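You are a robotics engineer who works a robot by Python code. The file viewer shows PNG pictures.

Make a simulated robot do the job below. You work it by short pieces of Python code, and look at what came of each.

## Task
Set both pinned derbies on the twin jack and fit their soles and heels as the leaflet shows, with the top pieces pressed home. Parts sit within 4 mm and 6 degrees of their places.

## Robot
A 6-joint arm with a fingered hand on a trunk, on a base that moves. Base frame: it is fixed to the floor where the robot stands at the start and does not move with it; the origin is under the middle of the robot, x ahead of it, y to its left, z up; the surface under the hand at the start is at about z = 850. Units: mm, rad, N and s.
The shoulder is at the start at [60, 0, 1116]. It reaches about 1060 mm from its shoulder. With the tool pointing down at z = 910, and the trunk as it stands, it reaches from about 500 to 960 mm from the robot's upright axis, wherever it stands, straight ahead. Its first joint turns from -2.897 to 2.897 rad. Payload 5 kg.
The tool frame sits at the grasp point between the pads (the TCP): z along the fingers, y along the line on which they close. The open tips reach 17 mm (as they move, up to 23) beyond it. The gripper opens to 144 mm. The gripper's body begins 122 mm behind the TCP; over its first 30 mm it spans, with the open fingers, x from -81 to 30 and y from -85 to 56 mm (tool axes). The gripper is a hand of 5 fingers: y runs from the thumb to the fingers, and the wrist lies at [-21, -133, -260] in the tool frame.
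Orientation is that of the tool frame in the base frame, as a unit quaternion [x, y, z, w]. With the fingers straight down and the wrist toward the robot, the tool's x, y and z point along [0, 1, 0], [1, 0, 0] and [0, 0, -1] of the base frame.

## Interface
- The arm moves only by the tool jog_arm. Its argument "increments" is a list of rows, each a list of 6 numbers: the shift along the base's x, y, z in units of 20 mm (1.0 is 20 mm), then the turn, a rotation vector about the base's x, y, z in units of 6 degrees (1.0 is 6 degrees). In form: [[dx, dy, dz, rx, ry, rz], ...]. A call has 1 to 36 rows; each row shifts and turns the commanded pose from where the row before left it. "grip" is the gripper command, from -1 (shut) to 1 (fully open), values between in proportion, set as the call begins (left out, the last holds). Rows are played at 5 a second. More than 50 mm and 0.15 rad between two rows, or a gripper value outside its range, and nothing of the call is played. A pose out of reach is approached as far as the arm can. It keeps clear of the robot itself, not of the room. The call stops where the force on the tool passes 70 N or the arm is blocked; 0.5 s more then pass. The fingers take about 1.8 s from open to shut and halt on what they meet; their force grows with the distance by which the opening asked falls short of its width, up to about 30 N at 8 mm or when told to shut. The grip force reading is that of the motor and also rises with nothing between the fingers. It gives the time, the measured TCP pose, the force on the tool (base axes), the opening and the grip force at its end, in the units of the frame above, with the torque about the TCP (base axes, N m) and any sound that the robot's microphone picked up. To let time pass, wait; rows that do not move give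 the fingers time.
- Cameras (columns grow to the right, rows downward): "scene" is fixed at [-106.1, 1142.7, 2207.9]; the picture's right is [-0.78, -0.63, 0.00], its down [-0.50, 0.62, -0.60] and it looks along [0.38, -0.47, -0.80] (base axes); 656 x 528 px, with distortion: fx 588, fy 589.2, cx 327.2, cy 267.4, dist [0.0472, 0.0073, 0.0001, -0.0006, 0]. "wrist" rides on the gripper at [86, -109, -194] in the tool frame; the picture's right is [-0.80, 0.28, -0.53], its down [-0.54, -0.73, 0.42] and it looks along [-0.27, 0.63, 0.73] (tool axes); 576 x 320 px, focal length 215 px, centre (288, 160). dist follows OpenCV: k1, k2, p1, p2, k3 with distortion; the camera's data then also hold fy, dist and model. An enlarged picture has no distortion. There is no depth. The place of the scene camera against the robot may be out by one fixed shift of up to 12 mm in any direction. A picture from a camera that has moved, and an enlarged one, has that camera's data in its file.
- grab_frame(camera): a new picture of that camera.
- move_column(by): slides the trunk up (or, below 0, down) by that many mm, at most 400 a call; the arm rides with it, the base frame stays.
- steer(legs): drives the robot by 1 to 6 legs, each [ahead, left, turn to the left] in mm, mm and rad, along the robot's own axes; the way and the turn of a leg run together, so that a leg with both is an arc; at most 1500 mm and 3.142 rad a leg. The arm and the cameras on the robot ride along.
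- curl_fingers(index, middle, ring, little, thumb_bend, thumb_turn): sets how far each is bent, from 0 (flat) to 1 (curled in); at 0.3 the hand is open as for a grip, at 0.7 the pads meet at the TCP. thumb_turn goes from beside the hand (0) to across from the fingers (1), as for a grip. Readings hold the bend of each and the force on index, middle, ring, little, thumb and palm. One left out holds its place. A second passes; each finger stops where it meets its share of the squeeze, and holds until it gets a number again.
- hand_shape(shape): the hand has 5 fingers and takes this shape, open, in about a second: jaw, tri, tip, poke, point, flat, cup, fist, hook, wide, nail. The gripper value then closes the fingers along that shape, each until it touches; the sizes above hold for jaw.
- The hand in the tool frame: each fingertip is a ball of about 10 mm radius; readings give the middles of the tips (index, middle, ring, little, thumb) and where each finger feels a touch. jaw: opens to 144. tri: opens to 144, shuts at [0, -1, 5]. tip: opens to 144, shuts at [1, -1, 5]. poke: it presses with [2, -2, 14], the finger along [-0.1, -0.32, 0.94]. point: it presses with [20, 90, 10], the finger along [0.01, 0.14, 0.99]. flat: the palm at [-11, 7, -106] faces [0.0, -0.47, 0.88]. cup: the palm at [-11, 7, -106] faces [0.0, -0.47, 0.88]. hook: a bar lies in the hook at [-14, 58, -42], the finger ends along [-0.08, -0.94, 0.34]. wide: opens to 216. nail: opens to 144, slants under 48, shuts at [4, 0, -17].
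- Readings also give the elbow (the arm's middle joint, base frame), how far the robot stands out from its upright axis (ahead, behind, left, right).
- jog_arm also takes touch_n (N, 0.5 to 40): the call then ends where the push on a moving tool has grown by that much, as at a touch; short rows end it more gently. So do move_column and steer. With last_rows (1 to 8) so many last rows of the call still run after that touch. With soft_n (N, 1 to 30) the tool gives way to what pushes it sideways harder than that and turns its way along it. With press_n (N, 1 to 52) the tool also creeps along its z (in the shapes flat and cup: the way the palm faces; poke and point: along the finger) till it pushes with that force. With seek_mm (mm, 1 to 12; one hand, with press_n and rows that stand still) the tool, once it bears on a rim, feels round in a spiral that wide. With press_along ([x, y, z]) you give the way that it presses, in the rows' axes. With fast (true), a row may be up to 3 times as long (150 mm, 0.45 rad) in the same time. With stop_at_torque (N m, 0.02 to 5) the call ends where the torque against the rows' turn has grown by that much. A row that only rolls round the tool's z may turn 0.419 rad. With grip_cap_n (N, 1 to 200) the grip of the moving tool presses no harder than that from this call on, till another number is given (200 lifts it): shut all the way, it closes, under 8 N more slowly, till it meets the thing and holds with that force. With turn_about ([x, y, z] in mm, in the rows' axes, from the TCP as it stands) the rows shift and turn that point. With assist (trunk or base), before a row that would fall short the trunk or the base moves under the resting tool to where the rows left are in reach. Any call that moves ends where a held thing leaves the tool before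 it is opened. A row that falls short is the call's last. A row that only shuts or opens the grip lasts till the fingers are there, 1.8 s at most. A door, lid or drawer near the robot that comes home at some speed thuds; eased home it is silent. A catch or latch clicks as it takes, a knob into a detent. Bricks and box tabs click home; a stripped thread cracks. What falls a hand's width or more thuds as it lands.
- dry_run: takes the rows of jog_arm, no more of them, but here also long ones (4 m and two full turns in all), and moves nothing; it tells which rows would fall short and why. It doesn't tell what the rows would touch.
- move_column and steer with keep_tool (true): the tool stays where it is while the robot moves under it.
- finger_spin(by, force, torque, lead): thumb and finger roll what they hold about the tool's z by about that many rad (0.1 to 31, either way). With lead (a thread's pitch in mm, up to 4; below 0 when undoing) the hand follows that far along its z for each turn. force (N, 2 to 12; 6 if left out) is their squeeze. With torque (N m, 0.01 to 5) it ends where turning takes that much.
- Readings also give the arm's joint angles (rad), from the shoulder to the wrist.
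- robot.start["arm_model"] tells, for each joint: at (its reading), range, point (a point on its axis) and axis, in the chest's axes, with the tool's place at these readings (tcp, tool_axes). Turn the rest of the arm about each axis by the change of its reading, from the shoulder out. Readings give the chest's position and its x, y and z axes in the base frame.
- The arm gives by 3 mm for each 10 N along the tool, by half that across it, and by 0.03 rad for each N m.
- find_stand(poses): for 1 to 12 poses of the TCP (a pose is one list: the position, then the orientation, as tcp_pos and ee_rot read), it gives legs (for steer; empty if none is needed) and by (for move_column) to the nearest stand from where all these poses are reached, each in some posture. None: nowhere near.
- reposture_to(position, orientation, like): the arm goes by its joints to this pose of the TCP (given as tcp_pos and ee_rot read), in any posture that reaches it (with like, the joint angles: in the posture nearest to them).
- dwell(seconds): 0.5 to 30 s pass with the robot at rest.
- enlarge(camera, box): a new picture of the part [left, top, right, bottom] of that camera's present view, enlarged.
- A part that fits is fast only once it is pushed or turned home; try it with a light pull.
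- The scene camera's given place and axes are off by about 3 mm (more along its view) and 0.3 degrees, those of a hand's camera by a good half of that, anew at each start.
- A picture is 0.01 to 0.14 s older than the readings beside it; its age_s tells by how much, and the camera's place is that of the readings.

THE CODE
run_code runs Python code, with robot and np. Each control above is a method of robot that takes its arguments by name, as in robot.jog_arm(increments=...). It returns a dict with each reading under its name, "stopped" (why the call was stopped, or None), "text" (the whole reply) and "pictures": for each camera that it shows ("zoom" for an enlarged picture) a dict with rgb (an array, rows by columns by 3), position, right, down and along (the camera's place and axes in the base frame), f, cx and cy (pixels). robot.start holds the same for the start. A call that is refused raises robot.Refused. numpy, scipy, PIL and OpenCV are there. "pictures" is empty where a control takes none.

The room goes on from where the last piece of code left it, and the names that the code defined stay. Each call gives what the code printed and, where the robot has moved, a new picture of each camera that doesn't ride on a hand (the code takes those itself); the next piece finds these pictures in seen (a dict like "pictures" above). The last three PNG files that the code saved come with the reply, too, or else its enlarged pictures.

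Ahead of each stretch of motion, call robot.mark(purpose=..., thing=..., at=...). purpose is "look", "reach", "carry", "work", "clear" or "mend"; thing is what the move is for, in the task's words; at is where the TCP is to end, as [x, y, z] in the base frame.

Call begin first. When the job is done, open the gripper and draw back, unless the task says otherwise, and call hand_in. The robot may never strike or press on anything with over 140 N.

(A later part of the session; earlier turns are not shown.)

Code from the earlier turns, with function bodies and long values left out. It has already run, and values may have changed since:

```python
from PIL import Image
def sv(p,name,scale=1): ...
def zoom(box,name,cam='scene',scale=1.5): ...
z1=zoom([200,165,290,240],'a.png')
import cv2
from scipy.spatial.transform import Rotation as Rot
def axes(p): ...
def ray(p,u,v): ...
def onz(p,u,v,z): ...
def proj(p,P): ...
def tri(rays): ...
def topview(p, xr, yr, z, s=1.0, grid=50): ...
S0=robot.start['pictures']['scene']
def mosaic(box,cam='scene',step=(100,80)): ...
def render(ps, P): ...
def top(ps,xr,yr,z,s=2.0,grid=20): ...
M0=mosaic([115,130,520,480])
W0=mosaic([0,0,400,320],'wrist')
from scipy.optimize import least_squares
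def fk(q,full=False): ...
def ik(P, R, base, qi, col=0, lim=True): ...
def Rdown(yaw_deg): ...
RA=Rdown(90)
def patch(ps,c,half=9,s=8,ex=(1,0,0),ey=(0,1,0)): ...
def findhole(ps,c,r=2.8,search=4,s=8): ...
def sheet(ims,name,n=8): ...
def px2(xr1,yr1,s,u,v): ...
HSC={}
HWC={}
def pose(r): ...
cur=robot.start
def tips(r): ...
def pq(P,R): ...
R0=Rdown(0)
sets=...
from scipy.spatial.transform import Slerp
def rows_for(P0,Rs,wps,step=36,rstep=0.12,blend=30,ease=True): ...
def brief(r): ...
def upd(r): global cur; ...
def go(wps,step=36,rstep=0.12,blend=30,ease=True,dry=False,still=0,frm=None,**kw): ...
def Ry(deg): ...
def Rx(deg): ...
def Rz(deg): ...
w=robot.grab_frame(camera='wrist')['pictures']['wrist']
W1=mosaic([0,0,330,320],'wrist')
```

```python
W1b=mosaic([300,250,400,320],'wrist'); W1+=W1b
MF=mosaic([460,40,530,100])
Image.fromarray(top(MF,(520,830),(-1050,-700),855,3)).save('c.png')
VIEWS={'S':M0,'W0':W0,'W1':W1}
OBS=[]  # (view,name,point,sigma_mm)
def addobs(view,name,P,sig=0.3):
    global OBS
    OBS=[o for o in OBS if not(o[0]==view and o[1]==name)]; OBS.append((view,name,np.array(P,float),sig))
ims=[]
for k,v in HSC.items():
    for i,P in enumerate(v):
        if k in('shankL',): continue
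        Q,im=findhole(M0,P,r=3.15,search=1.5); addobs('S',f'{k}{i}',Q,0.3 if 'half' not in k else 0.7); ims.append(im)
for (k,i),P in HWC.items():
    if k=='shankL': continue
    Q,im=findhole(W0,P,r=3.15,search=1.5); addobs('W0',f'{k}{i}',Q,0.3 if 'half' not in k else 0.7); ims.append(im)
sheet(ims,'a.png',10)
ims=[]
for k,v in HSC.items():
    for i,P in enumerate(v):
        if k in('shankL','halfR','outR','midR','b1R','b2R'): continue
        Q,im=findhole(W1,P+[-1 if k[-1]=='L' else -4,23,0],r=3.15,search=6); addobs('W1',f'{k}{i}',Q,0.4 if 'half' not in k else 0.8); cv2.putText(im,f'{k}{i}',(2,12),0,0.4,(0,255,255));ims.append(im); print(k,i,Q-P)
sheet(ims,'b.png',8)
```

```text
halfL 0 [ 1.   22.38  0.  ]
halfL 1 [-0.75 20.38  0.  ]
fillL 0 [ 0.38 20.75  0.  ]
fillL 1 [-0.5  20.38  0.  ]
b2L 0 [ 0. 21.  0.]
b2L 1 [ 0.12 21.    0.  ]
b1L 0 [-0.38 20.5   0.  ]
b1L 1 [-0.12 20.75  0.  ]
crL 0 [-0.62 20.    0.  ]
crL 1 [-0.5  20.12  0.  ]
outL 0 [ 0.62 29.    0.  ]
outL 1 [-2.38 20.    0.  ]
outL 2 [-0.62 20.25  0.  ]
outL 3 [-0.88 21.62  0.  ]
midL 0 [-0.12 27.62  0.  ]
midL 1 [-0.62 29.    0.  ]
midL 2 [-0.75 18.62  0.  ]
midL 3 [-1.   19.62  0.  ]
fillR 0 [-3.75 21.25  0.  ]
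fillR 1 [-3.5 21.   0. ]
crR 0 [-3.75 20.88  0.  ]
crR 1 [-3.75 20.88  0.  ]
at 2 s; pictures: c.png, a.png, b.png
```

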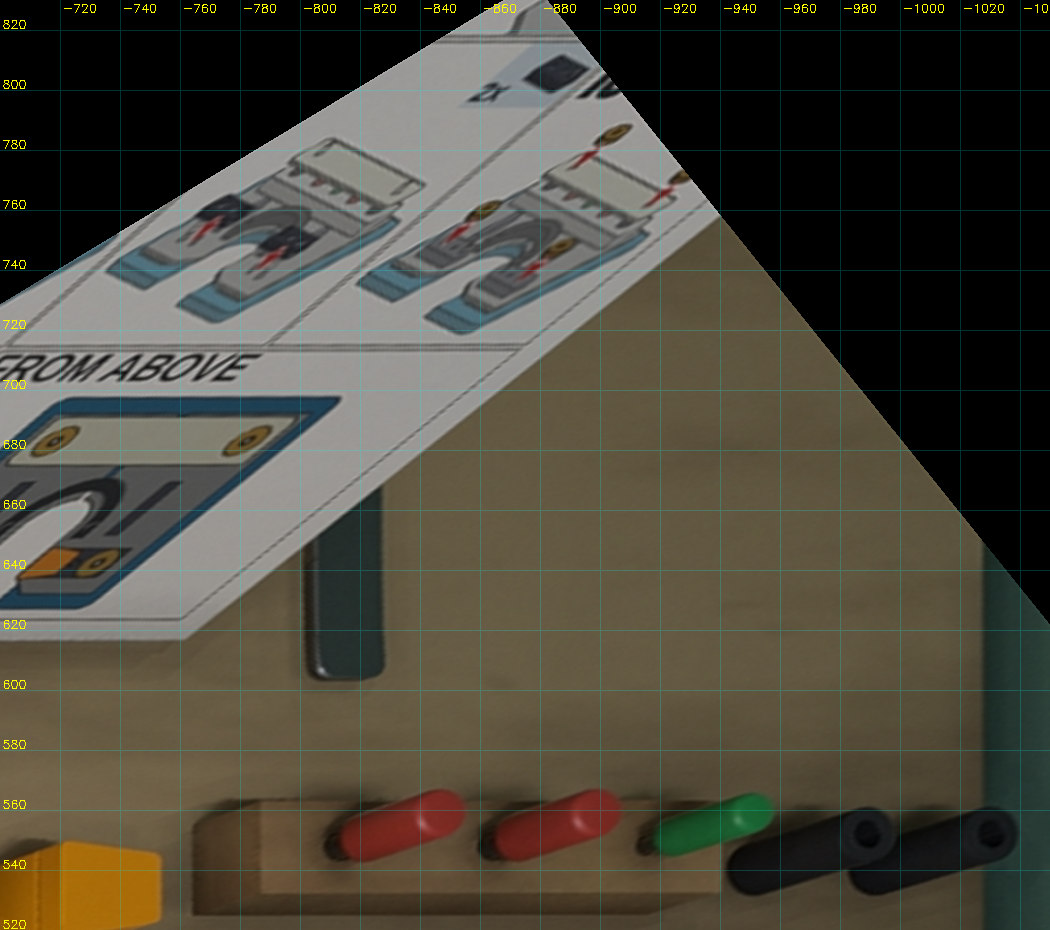

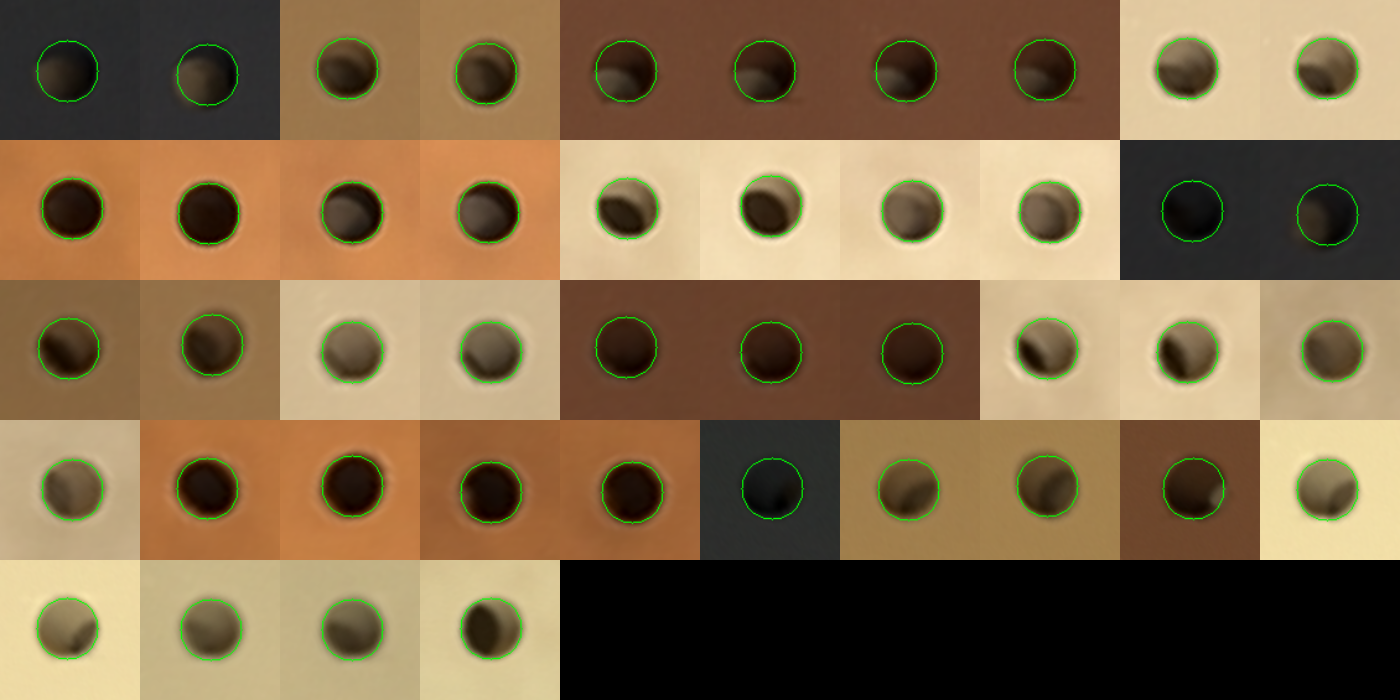

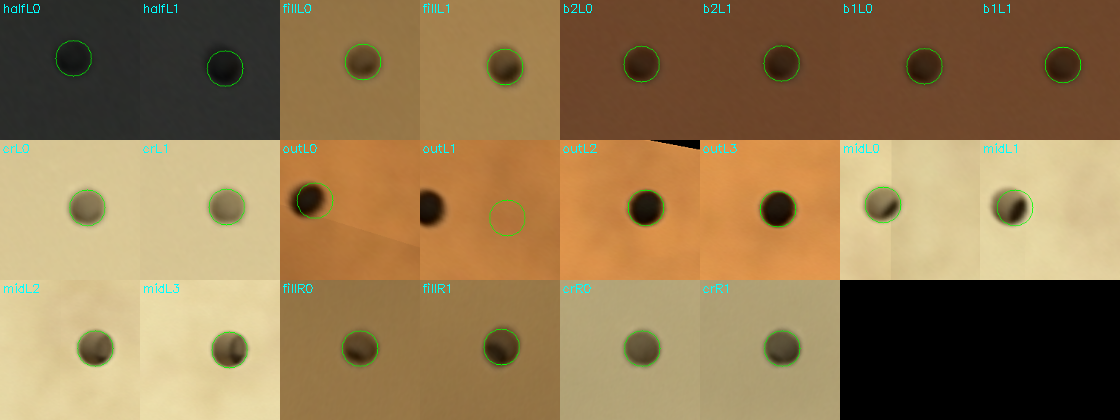

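```python
for nm,off in [('outL0',31),('outL1',34),('midL1',30)]:
    P=HSC[nm[:-1]][int(nm[-1])]; Q,im=findhole(W1,P+[0,off,0],r=3.15,search=4); addobs('W1',nm,Q,0.4); print(nm,Q-P)
def cell(ps,c,half=15,s=10,label=''):
    im,P=patch(ps,c,half,s); ov=im.copy(); n=im.shape[0]
    for k in range(-half//5*5,half+1,5):
        q=int((half+k)*s); cv2.line(ov,(q,0),(q,n),(0,255,255) if k else (255,0,255),1); cv2.line(ov,(0,q),(n,q),(0,255,255) if k else (255,0,255),1)
    im=cv2.addWeighted(im,0.75,ov,0.25,0); cv2.putText(im,label,(3,14),0,0.45,(255,255,0),1); return im
G={'jLtip':((294,379),(279,442.5)),'jRtip':((294.5,252.5),(279,305)),'rivL':((253,361.5),(251,382.5)),'rivR':((253,337),(251,358)),
'sL_t0':((506,526),(510,593)),'sL_b0':((495,533),(498,585.5)),'sL_t1':((461,516),(463,607)),'sL_b1':((451,523),(451,599)),
'sL_t2':((358,489.5),(339,648)),'sL_b2':((334,506),(316,621)),'sL_t3':((329,482.5),(299,659)),'sL_b3':((305,499.5),(279,631)),'sL_d0':((420.5,519.5),(417.5,603.5)),'sL_d1':((329,505),(310,623))}
ims=[]
for k,(a,b) in G.items():
    ims+= [cell(M0,(*a,862),10,10,k+' S'),cell(W1,(*b,862),10,10,k+' W1')]
sheet(ims,'a.png',8)
```

```text
outL0 [ 0.62 30.38  0.  ]
outL1 [-0.75 33.75  0.  ]
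midL1 [-0.5 30.   0. ]
at 2 s; pictures: a.png
```

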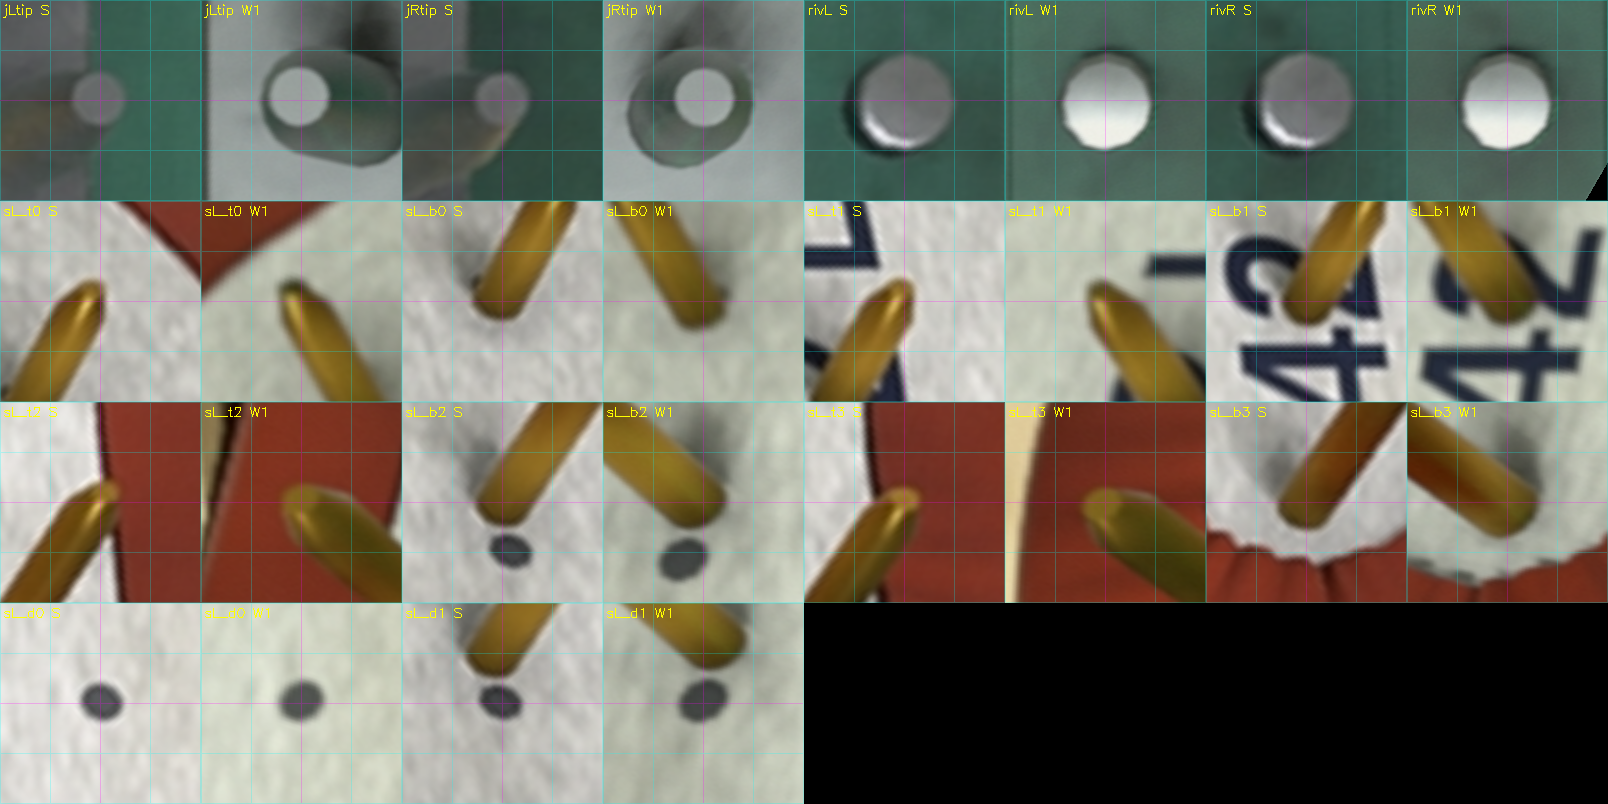

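```python
pk={'jLtip':((98,99),(98,97)),'jRtip':((100,99),(101,97)),'rivL':((101,100),(102,105)),'rivR':((100,100),(99,105)),
'sL_t0':((92,91),(92,92)),'sL_b0':((95,97),(99,105)),'sL_t1':((97,90),(96,93)),'sL_b1':((100,100),(102,99)),
'sL_t2':((105,91),(99,101)),'sL_b2':((100,101),(93,98)),'sL_t3':((100,98),(97,105)),'sL_b3':((97,104),(100,105)),'sL_d0':((102,99),(100,98)),'sL_d1':((98,99),(100,98))}
for k in pk:
    for vw,g,p in zip(('S','W1'),G[k],pk[k]):
        addobs(vw,k,(g[0]-(p[1]-100)/10,g[1]-(p[0]-100)/10,862),0.3)
for k,a,b in [('pL0',(524,799),(537,653)),('pL1',(599,799),(599,653)),('pL2',(524,951),(537,780)),('pL3',(600,951),(599,780)),('pR0',(834,798),(795,653)),('pR1',(910,798),(856,653)),('pR2',(834,951),(795,780)),('pR3',(910,951),(856,780)),
              ('crad_a',(571,250),(385,155)),('crad_b',(838,250),(650,156)),('crad_c',(901,250),(714,156))]:
    addobs('S',k,(*px2(640,620,2.5,*a),862),0.5 if k[0]=='p' else 2); addobs('W1',k,(*px2(640,720,2,*b),862),0.5 if k[0]=='p' else 2)
CAL={'S':np.zeros(6),'W':np.zeros(6)}
def corr(p,kind=None,c=None):
    if isinstance(p,list): return [corr(q,kind,c) for q in p]
    if kind is None: kind='S' if p['position'][2]>2000 else 'W'
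    if p.get('cor'): return p
    c=CAL[kind] if c is None else c
    R=axes(p); q=dict(p); q['cor']=True
    R2=Rot.from_rotvec(c[3:]/1000).as_matrix()@R
    q['position']=np.array(p['position'],float)+(c[:3] if kind=='S' else R.T@c[:3]); q['right'],q['down'],q['along']=R2
    return q
def bundle(verbose=True):
    global PTS
    names=sorted({o[1] for o in OBS if sum(1 for q in OBS if q[1]==o[1])>=2})
    vs=[v for v in VIEWS if v[0]!='S']
    ob=[]
    for v,n,P,s in OBS:
        if n not in names: continue
        p=VIEWS[v][0]; c=axes(p)@(P-p['position']); ob.append((v,n,c/np.linalg.norm(c),s))
    def solve(x):
        cams={}
        for v in VIEWS:
            c=x[:6] if v[0]=='S' else x[6:12]+x[12+6*vs.index(v):18+6*vs.index(v)]
            q=corr(VIEWS[v][0],'S' if v[0]=='S' else 'W',c); cams[v]=(q['position'],axes(q))
        pts={};res=[];lab=[]
        for n in names:
            rs=[(cams[v][0],cams[v][1].T@d,s,v) for v,m,d,s in ob if m==n]
            A=np.zeros((3,3));b=np.zeros(3)
            for o,d,s,v in rs:
                Mx=(np.eye(3)-np.outer(d,d))/s**2;A+=Mx;b+=Mx@o
            P=np.linalg.solve(A,b);pts[n]=P
            for o,d,s,v in rs: res.append(np.cross(P-o,d)/s);lab.append((n,v,s))
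        return pts,np.array(res),lab
    sg=np.r_[8,8,8,5,5,5,2,2,2,3,3,3,np.tile([0.15,0.15,0.15,0.4,0.4,0.4],len(vs))]
    s=least_squares(lambda x:np.r_[solve(x)[1].ravel(),x/sg],np.r_[CAL['S'],CAL['W'],np.zeros(6*len(vs))],loss='soft_l1',f_scale=2)
    CAL['S']=s.x[:6];CAL['W']=s.x[6:12]; PTS,res,lab=solve(s.x)
    cov=np.linalg.inv(s.jac.T@s.jac)
    print('S',CAL['S'],np.sqrt(np.diag(cov))[:6]);print('W',CAL['W'],np.sqrt(np.diag(cov))[6:12]); print('views',s.x[12:].reshape(-1,6))
    e=np.linalg.norm(res,axis=1); print('rms',np.sqrt((e**2).mean()),[(l[0],l[1],round(x*l[2],2)) for l,x in zip(lab,e) if x>1.8])
    if verbose:
        for n in names: print(n,PTS[n])
bundle()
```

```text
S [ 4.49  3.87 -4.13  4.47  1.71 -2.25] [3.61 5.3  6.02 1.93 2.13 2.44]
W [ 1.95  1.08  0.35 -0.69  0.37  1.29] [1.41 1.38 1.66 2.04 1.63 2.34]
views [[ 0.03 -0.   -0.04 -0.01 -0.01  0.09]
 [-0.02  0.01  0.04  0.    0.01 -0.07]]
rms 0.21521272679644232 []
b1L0 [589.35 712.77 867.64]
b1L1 [589.42 745.82 867.73]
b2L0 [589.37 812.67 867.95]
b2L1 [589.43 845.92 867.8 ]
crL0 [589.45 612.4  867.29]
crL1 [589.44 645.41 867.31]
crR0 [589.03  83.75 867.59]
crR1 [589.16 116.54 867.45]
crad_a [479.15 475.69 987.19]
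crad_b [479.22 379.36 986.6 ]
crad_c [479.69 356.1  985.75]
fillL0 [734.74 701.75 868.22]
fillL1 [678.74 701.72 867.64]
fillR0 [734.6   35.71 867.44]
fillR1 [678.63  35.69 867.05]
halfL0 [727.36 819.61 869.3 ]
halfL1 [671.4  819.56 867.7 ]
jLtip [277.03 427.95 921.75]
jRtip [277.22 308.01 921.7 ]
midL0 [474.91 686.56 873.87]
midL1 [418.94 686.51 876.15]
midL2 [292.79 686.52 865.97]
midL3 [259.79 686.5  866.58]
midR1 [418.85  50.75 875.48]
outL0 [474.86 819.58 875.21]
outL1 [418.95 819.53 877.33]
outL2 [292.84 819.36 867.3 ]
outL3 [259.82 819.3  868.  ]
pL0 [310.74 442.36 893.67]
pL1 [310.69 413.44 893.85]
pL2 [251.67 442.32 893.64]
pL3 [251.58 413.29 894.26]
pR0 [310.96 322.18 893.3 ]
pR1 [310.59 293.85 894.87]
pR2 [251.7  322.08 893.12]
pR3 [251.51 293.66 894.43]
rivL [252.1  380.07 867.75]
rivR [252.07 356.13 867.93]
sL_b0 [478.35 564.2  899.86]
sL_b1 [426.39 564.05 921.69]
sL_b2 [304.28 563.54 954.98]
sL_b3 [273.53 563.44 966.88]
sL_d0 [394.65 563.92 929.03]
sL_d1 [299.3  563.57 956.62]
sL_t0 [482.93 564.11 913.83]
sL_t1 [431.19 563.84 935.05]
sL_t2 [316.3  563.24 987.1 ]
sL_t3 [285.69 563.15 998.97]
at 2 s; pictures: none, as the robot has not moved
```

```python
def rayP(p,P):  # ray through nominal-view point P, in the corrected camera
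    p=p[0] if isinstance(p,list) else p
    c=axes(p)@(np.array(P,float)-p['position']); q=corr(p); d=axes(q).T@c; return q['position'],d/np.linalg.norm(d)
cS=corr(M0);cW0=corr(W0);cW1=corr(W1)
print('TL',tri([ray(corr(z1),22/1.5,497/1.5),ray(corr(w),707/2,136/2)]))
print('BL',tri([rayP(M0,(609.6,566,862)),rayP(W0,(*px2(830,890,1.5,468,331),862)),rayP(W1,(*px2(640,720,2,287,68),862))]))
print('BR',tri([rayP(M0,(*px2(830,240,2,183,439),862)),rayP(W0,(*px2(830,890,1.5,1092,332),862))]))
Image.fromarray(top(cS,(590,830),(560,680),858,4,10)).save('a.png')
```

```text
TL (array([ 762.62,  577.17, 1116.72]), [0.15, 0.15])
BL (array([610.87, 577.81, 857.84]), [0.04, 0.29, 0.29])
BR (array([616.02, 155.  , 847.  ]), [0.05, 0.05])
at 2 s; pictures: a.png
```

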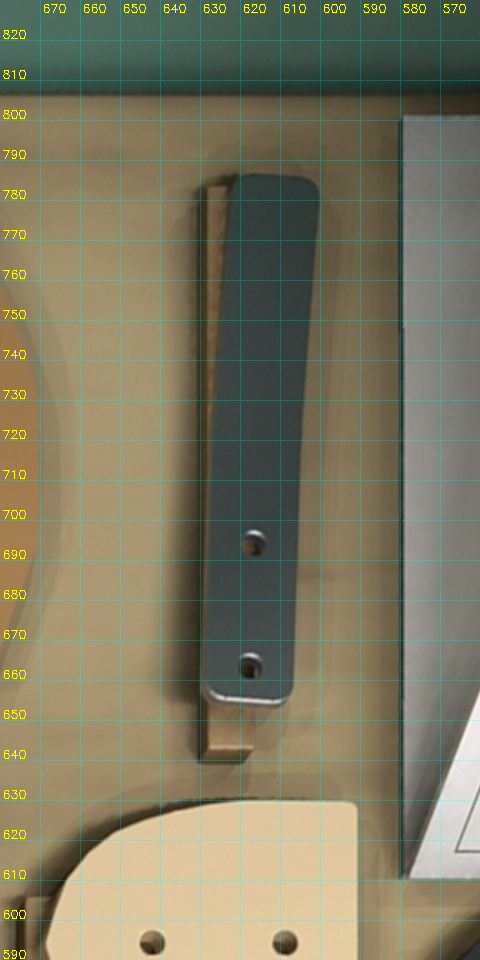

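```python
BL=np.array([610.87,577.6,857.84]); up=np.array([762.62,577.6,1116.72])-BL; up/=np.linalg.norm(up)
def leaf(ps,ur,vr,s):
    U,V=np.meshgrid(ur[0]+np.arange(int((ur[1]-ur[0])*s))/s, vr[1]-np.arange(int((vr[1]-vr[0])*s))/s)
    return render(ps,BL+U[...,None]*np.array([0,-1,0])+V[...,None]*up)
Image.fromarray(leaf(cS,(270,385),(5,100),12)).save('a.png')
Image.fromarray(leaf(cW0,(270,385),(5,100),12)).save('b.png')
Image.fromarray(leaf(cS,(0,260),(0,280),4.5)).save('c.png')
```

```text
at 2 s; pictures: a.png, b.png, c.png
```

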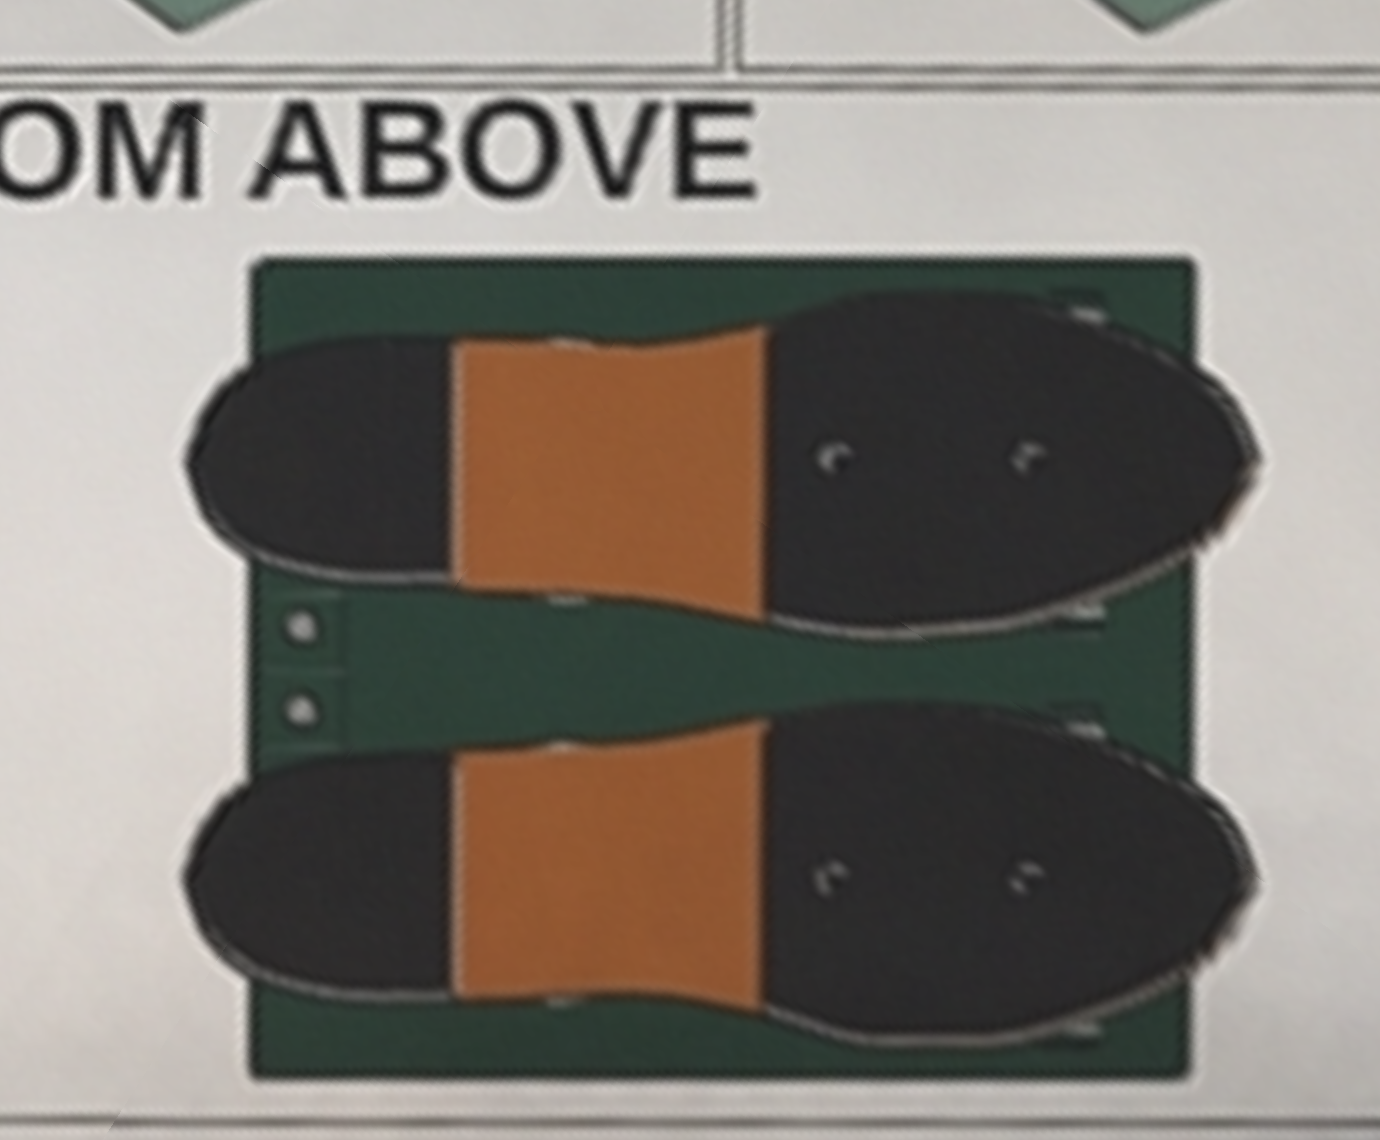

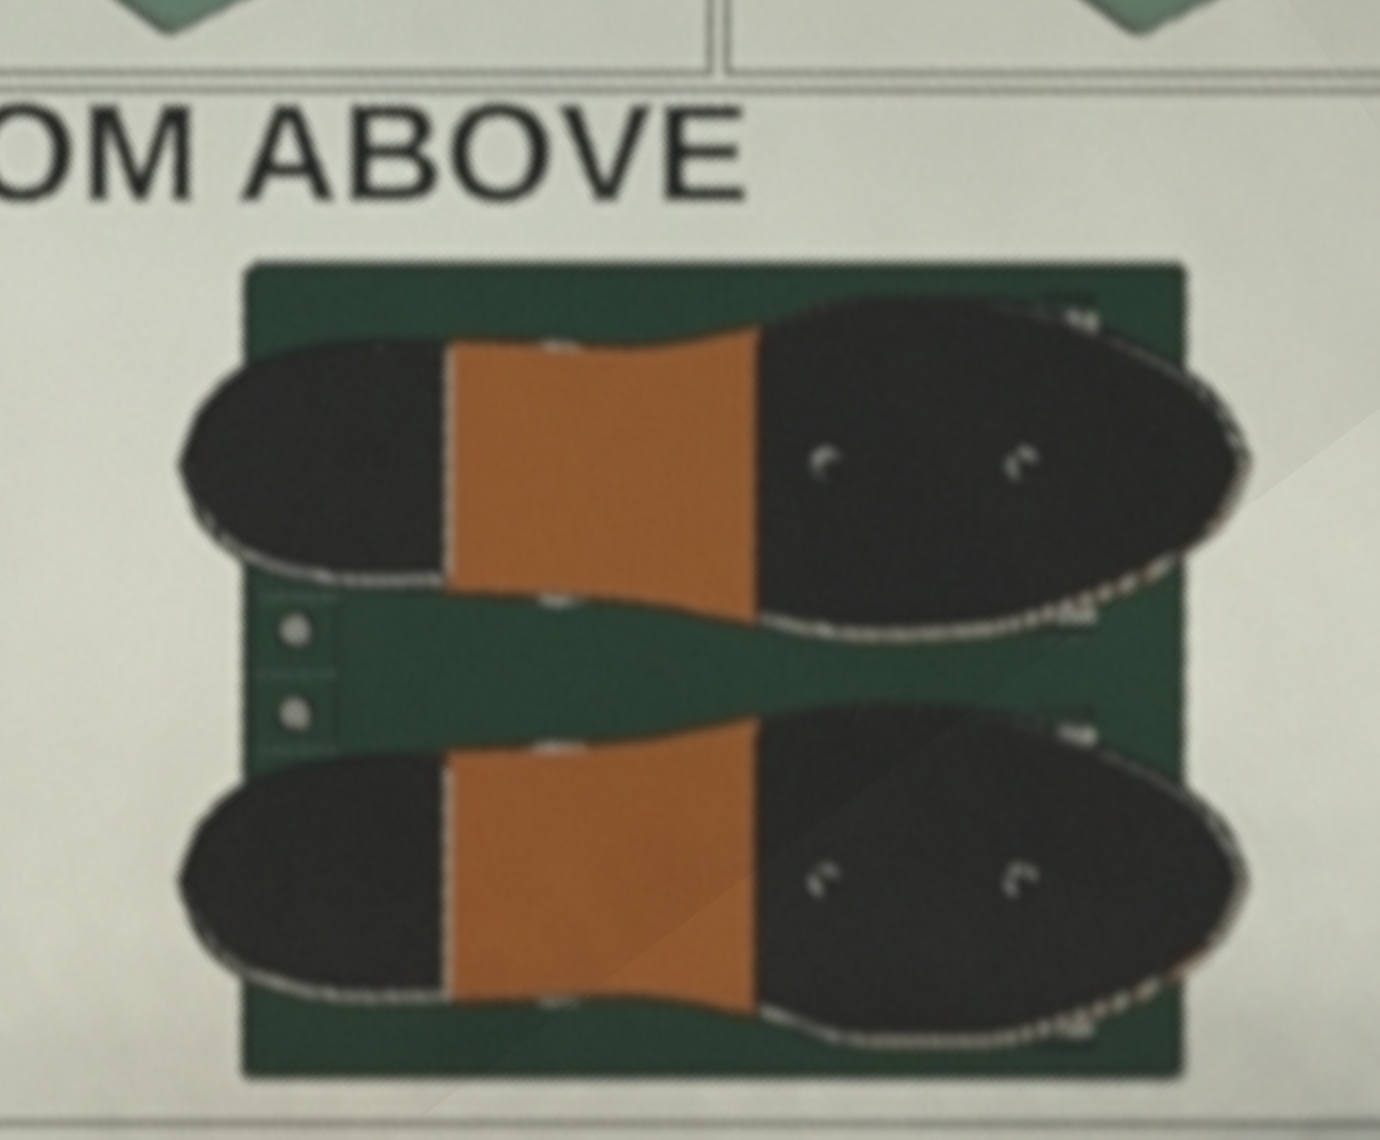

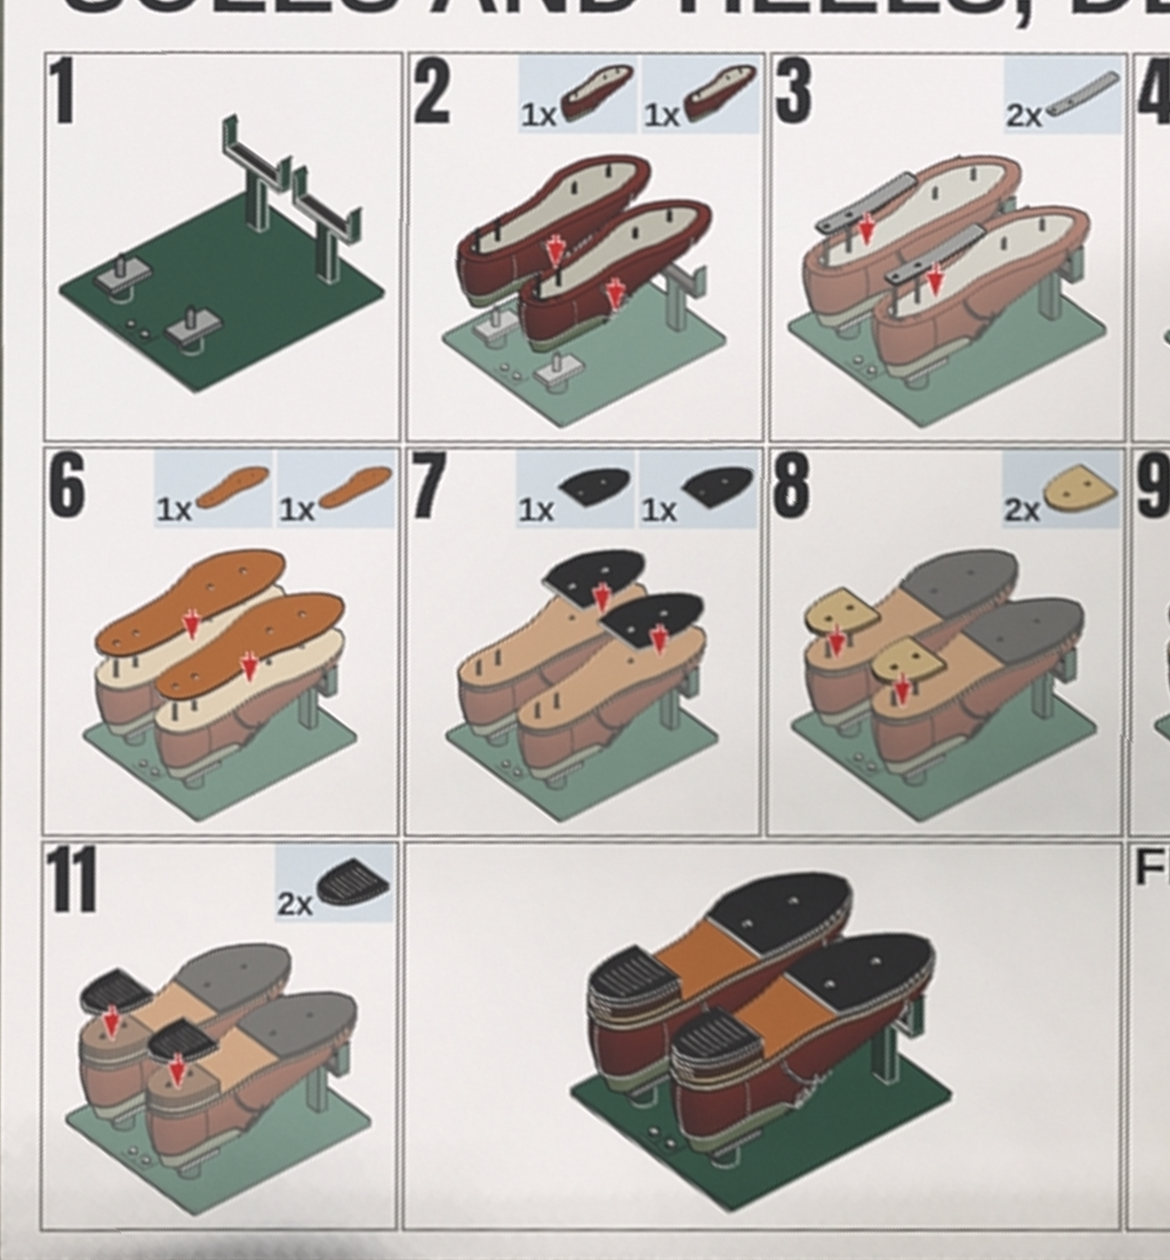

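```python
def ony(od,y): o,d=od; return o+d*(y-o[1])/d[1]
def onzr(od,z): o,d=od; return o+d*(z-o[2])/d[2]
ims=[]
for k in ['sL_t0','sL_b0','sL_t1','sL_b1','sL_t2','sL_b2','sL_t3','sL_b3','sL_d0','sL_d1']:
    P=PTS[k].copy(); P[1]=173; ims.append(cell(cS,P,10,10,k))
sheet(ims,'a.png',5)
def side(ps,y,xr,zr,s=3,grid=20):
    X,Z=np.meshgrid(xr[0]+np.arange(int((xr[1]-xr[0])*s))/s, zr[1]-np.arange(int((zr[1]-zr[0])*s))/s)
    im=render(ps,np.stack([X,np.full(X.shape,float(y)),Z],-1)); ov=im.copy(); tx=[]
    for x in range(int(np.ceil(xr[0]/grid)*grid),int(xr[1]),grid):
        c=int((x-xr[0])*s); cv2.line(ov,(c,0),(c,im.shape[0]),(0,255,255),1); tx.append((str(x),(c+2,12)))
    for z in range(int(np.ceil(zr[0]/grid)*grid),int(zr[1]),grid):
        r=int((zr[1]-z)*s); cv2.line(ov,(0,r),(im.shape[1],r),(0,255,255),1); tx.append((str(z),(2,r-2)))
    im=cv2.addWeighted(im,0.8,ov,0.2,0)
    for t,q in tx: cv2.putText(im,t,q,0,0.4,(255,255,0),1)
    return im
Image.fromarray(side(cS,173,(210,550),(810,1030),4)).save('b.png')
Image.fromarray(np.hstack([top(cW1,(210,560),(500,640),935,3),top(cS,(210,560),(500,640),935,3),top(cS,(210,560),(110,250),935,3)])).save('c.png')
```

```text
at 2 s; pictures: a.png, b.png, c.png
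```

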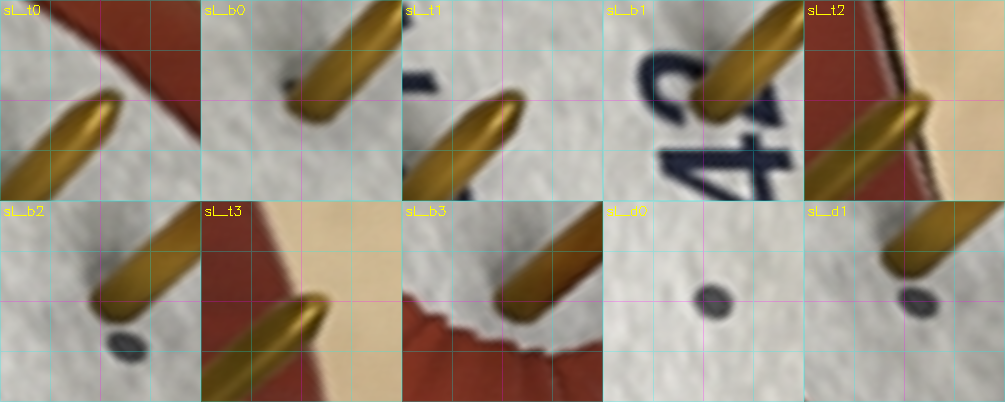

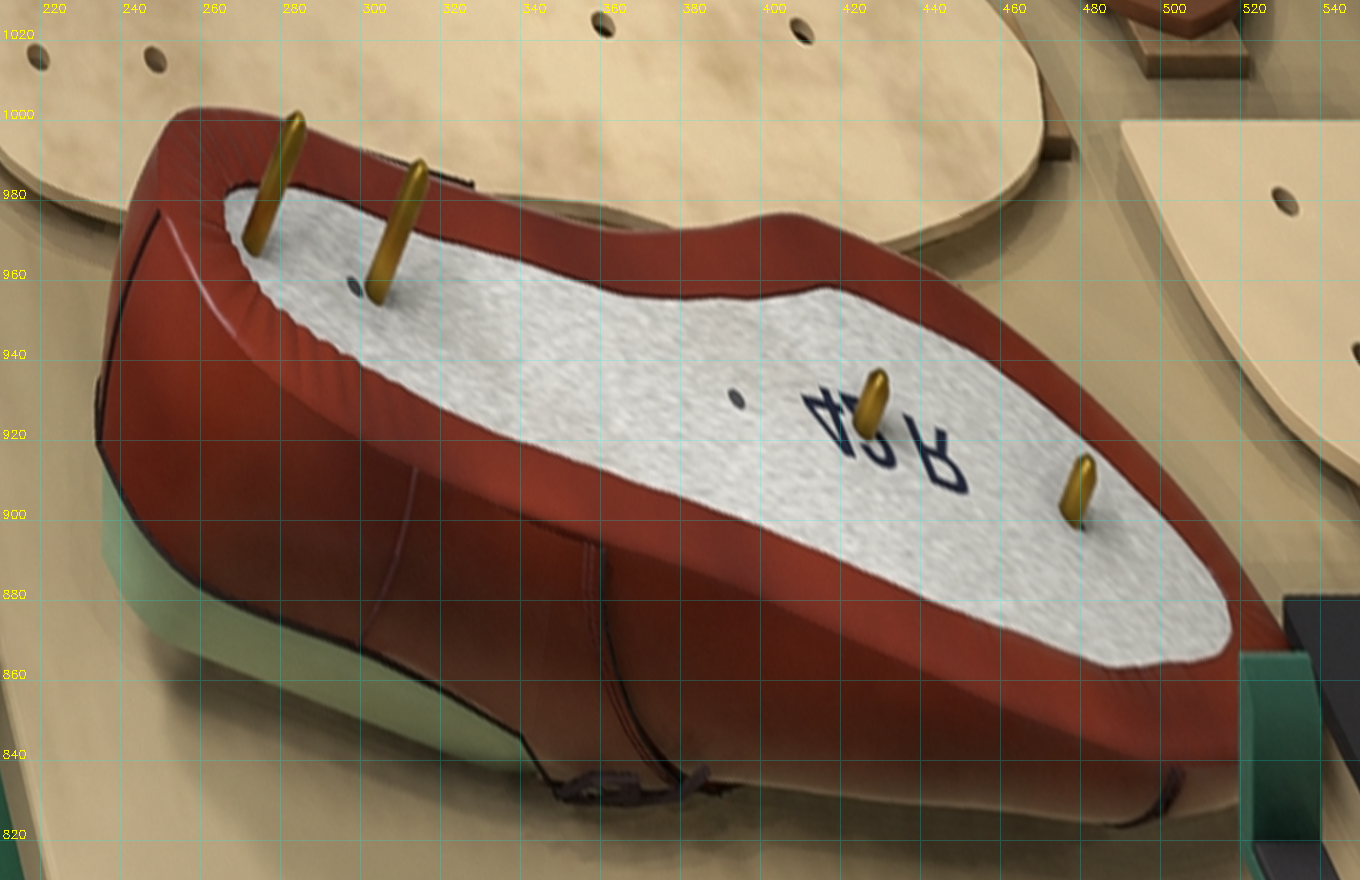

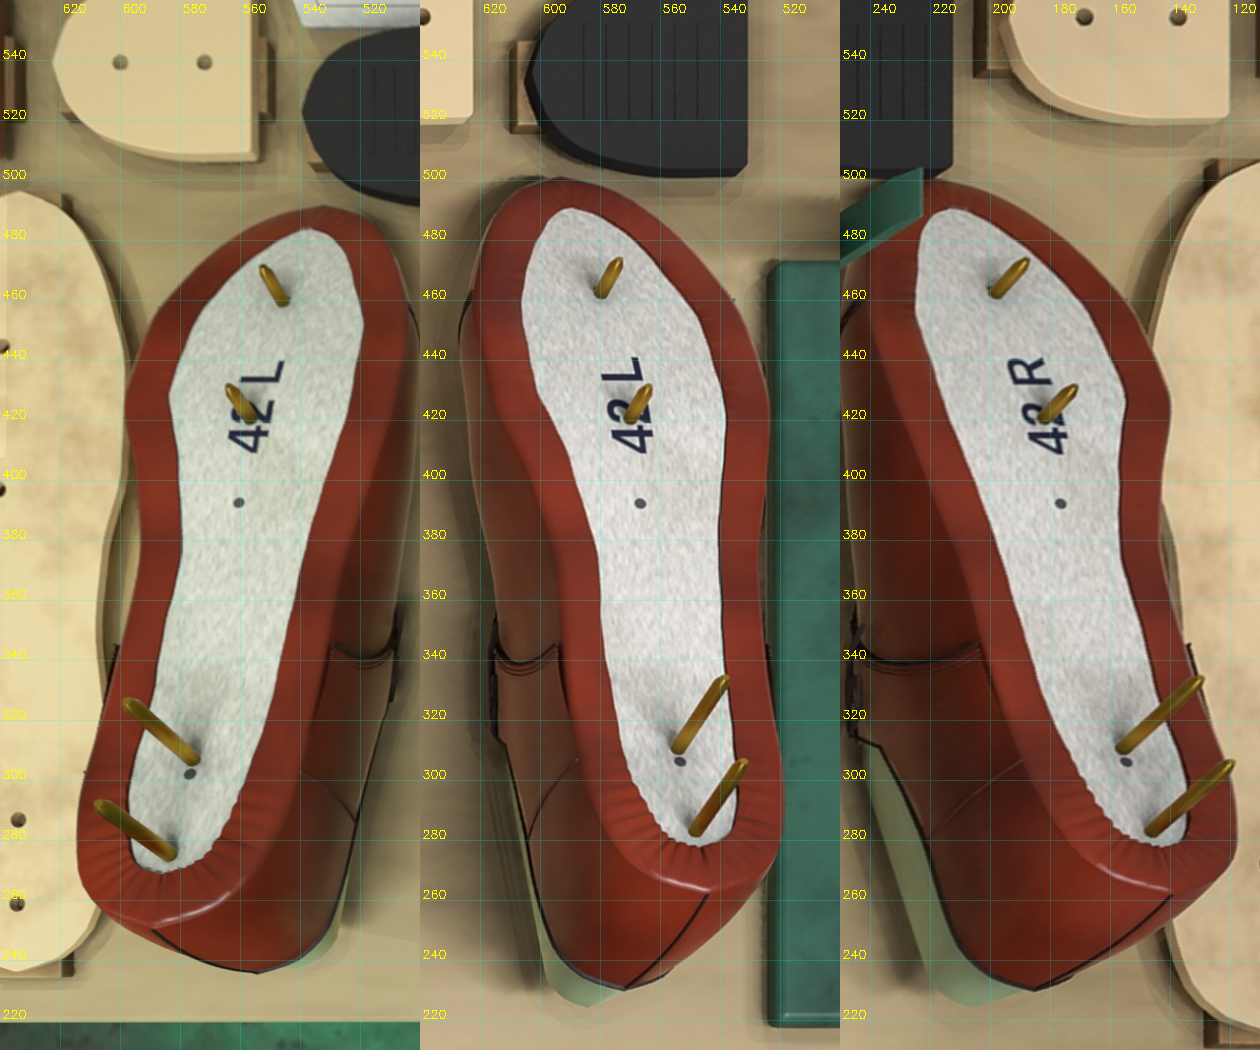

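```python
TILT=20.5
ex=Ry(TILT)@np.array([1.,0,0]); ez=Ry(TILT)@np.array([0,0,1.])
RG=Ry(TILT)@RA
b3R=np.array([273.5,171.6,966.9]); GR=b3R+95*ex-20*ez+[0,1.5,0]
def gv(o): return float(np.clip(2*o/144-1,-1,1))
print(GR)
robot.mark(purpose='reach',thing='right derby',at=GR.tolist())
wp=[(GR+135*ez+[-10,20,0],RG),(GR+75*ez,RG)]
go(wp+[(GR,RG)],dry=True)
go(wp,grip=gv(116)); print(cur['fingertips'],cur['bend'])
def wpic(name='w.png',s=2):
    w=robot.grab_frame(camera='wrist')['pictures']['wrist']; sv(w,name,s); return w
def look(cam,P,size=None):
    # enlarged picture round the base point P (corrected camera)
    full=corr(S0) if cam=='scene' else corr(wcam())
    u,v=proj(full,P)[0]; W,H=(109,88) if cam=='scene' else (96,53); mx,my=(656,528) if cam=='scene' else (576,320)
    if size: W,H=int(W*size),int(H*size)
    x0=int(np.clip(u-W/2,0,mx-W));y0=int(np.clip(v-H/2,0,my-H))
    return robot.enlarge(camera=cam,box=[x0,y0,x0+W,y0+H])['pictures']['zoom']
_w=W0[0];_P,_R=pose(robot.start); WP=_R.T@(_w['position']-_P); WR=axes(_w)@_R
def wcam():
    P,R=pose(cur); A=WR@R.T
    return {'position':P+R@WP,'right':A[0],'down':A[1],'along':A[2],'f':215.2,'cx':288.,'cy':160.}
w=wpic(); print(w['position'],wcam()['position'])
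sv(look('scene',GR+40*ez,1.6),'a.png',1.5)
```

```text
[355.48 173.1  914.9 ]
13 every row is in reach
fingertips at the last pose, as now bent (base frame): [[343.0, 253.0, 914.0], [366.0, 254.0, 904.0], [389.0, 255.0, 901.0], [419.0, 252.0, 918.0], [352.0, 89.0, 912.0]]
t=5.4 tcp [379.4 171.2 986.4] yaw 89.98 z-axis [-0.35, 0.002, -0.937] F [0.0, -0.2, -0.4] T [0.01, 0.01, 0.0] open 116.6 gf 0.1 ff [0.0, 0.0, 0.0, 0.1, 0.0, 0.0] | stop: None 
[[9.1, 67.9, 4.3], [-16.8, 68.0, 5.7], [-38.8, 69.3, 0.1], [-61.0, 69.8, -21.4], [0.1, -69.0, 5.4]] [0.38, 0.38, 0.38, 0.38, 0.37, 0.98]
[ 365.9   64.3 1197.7] [ 366.01   60.76 1198.94]
at 5 s; pictures: scene, w.png, a.png
```

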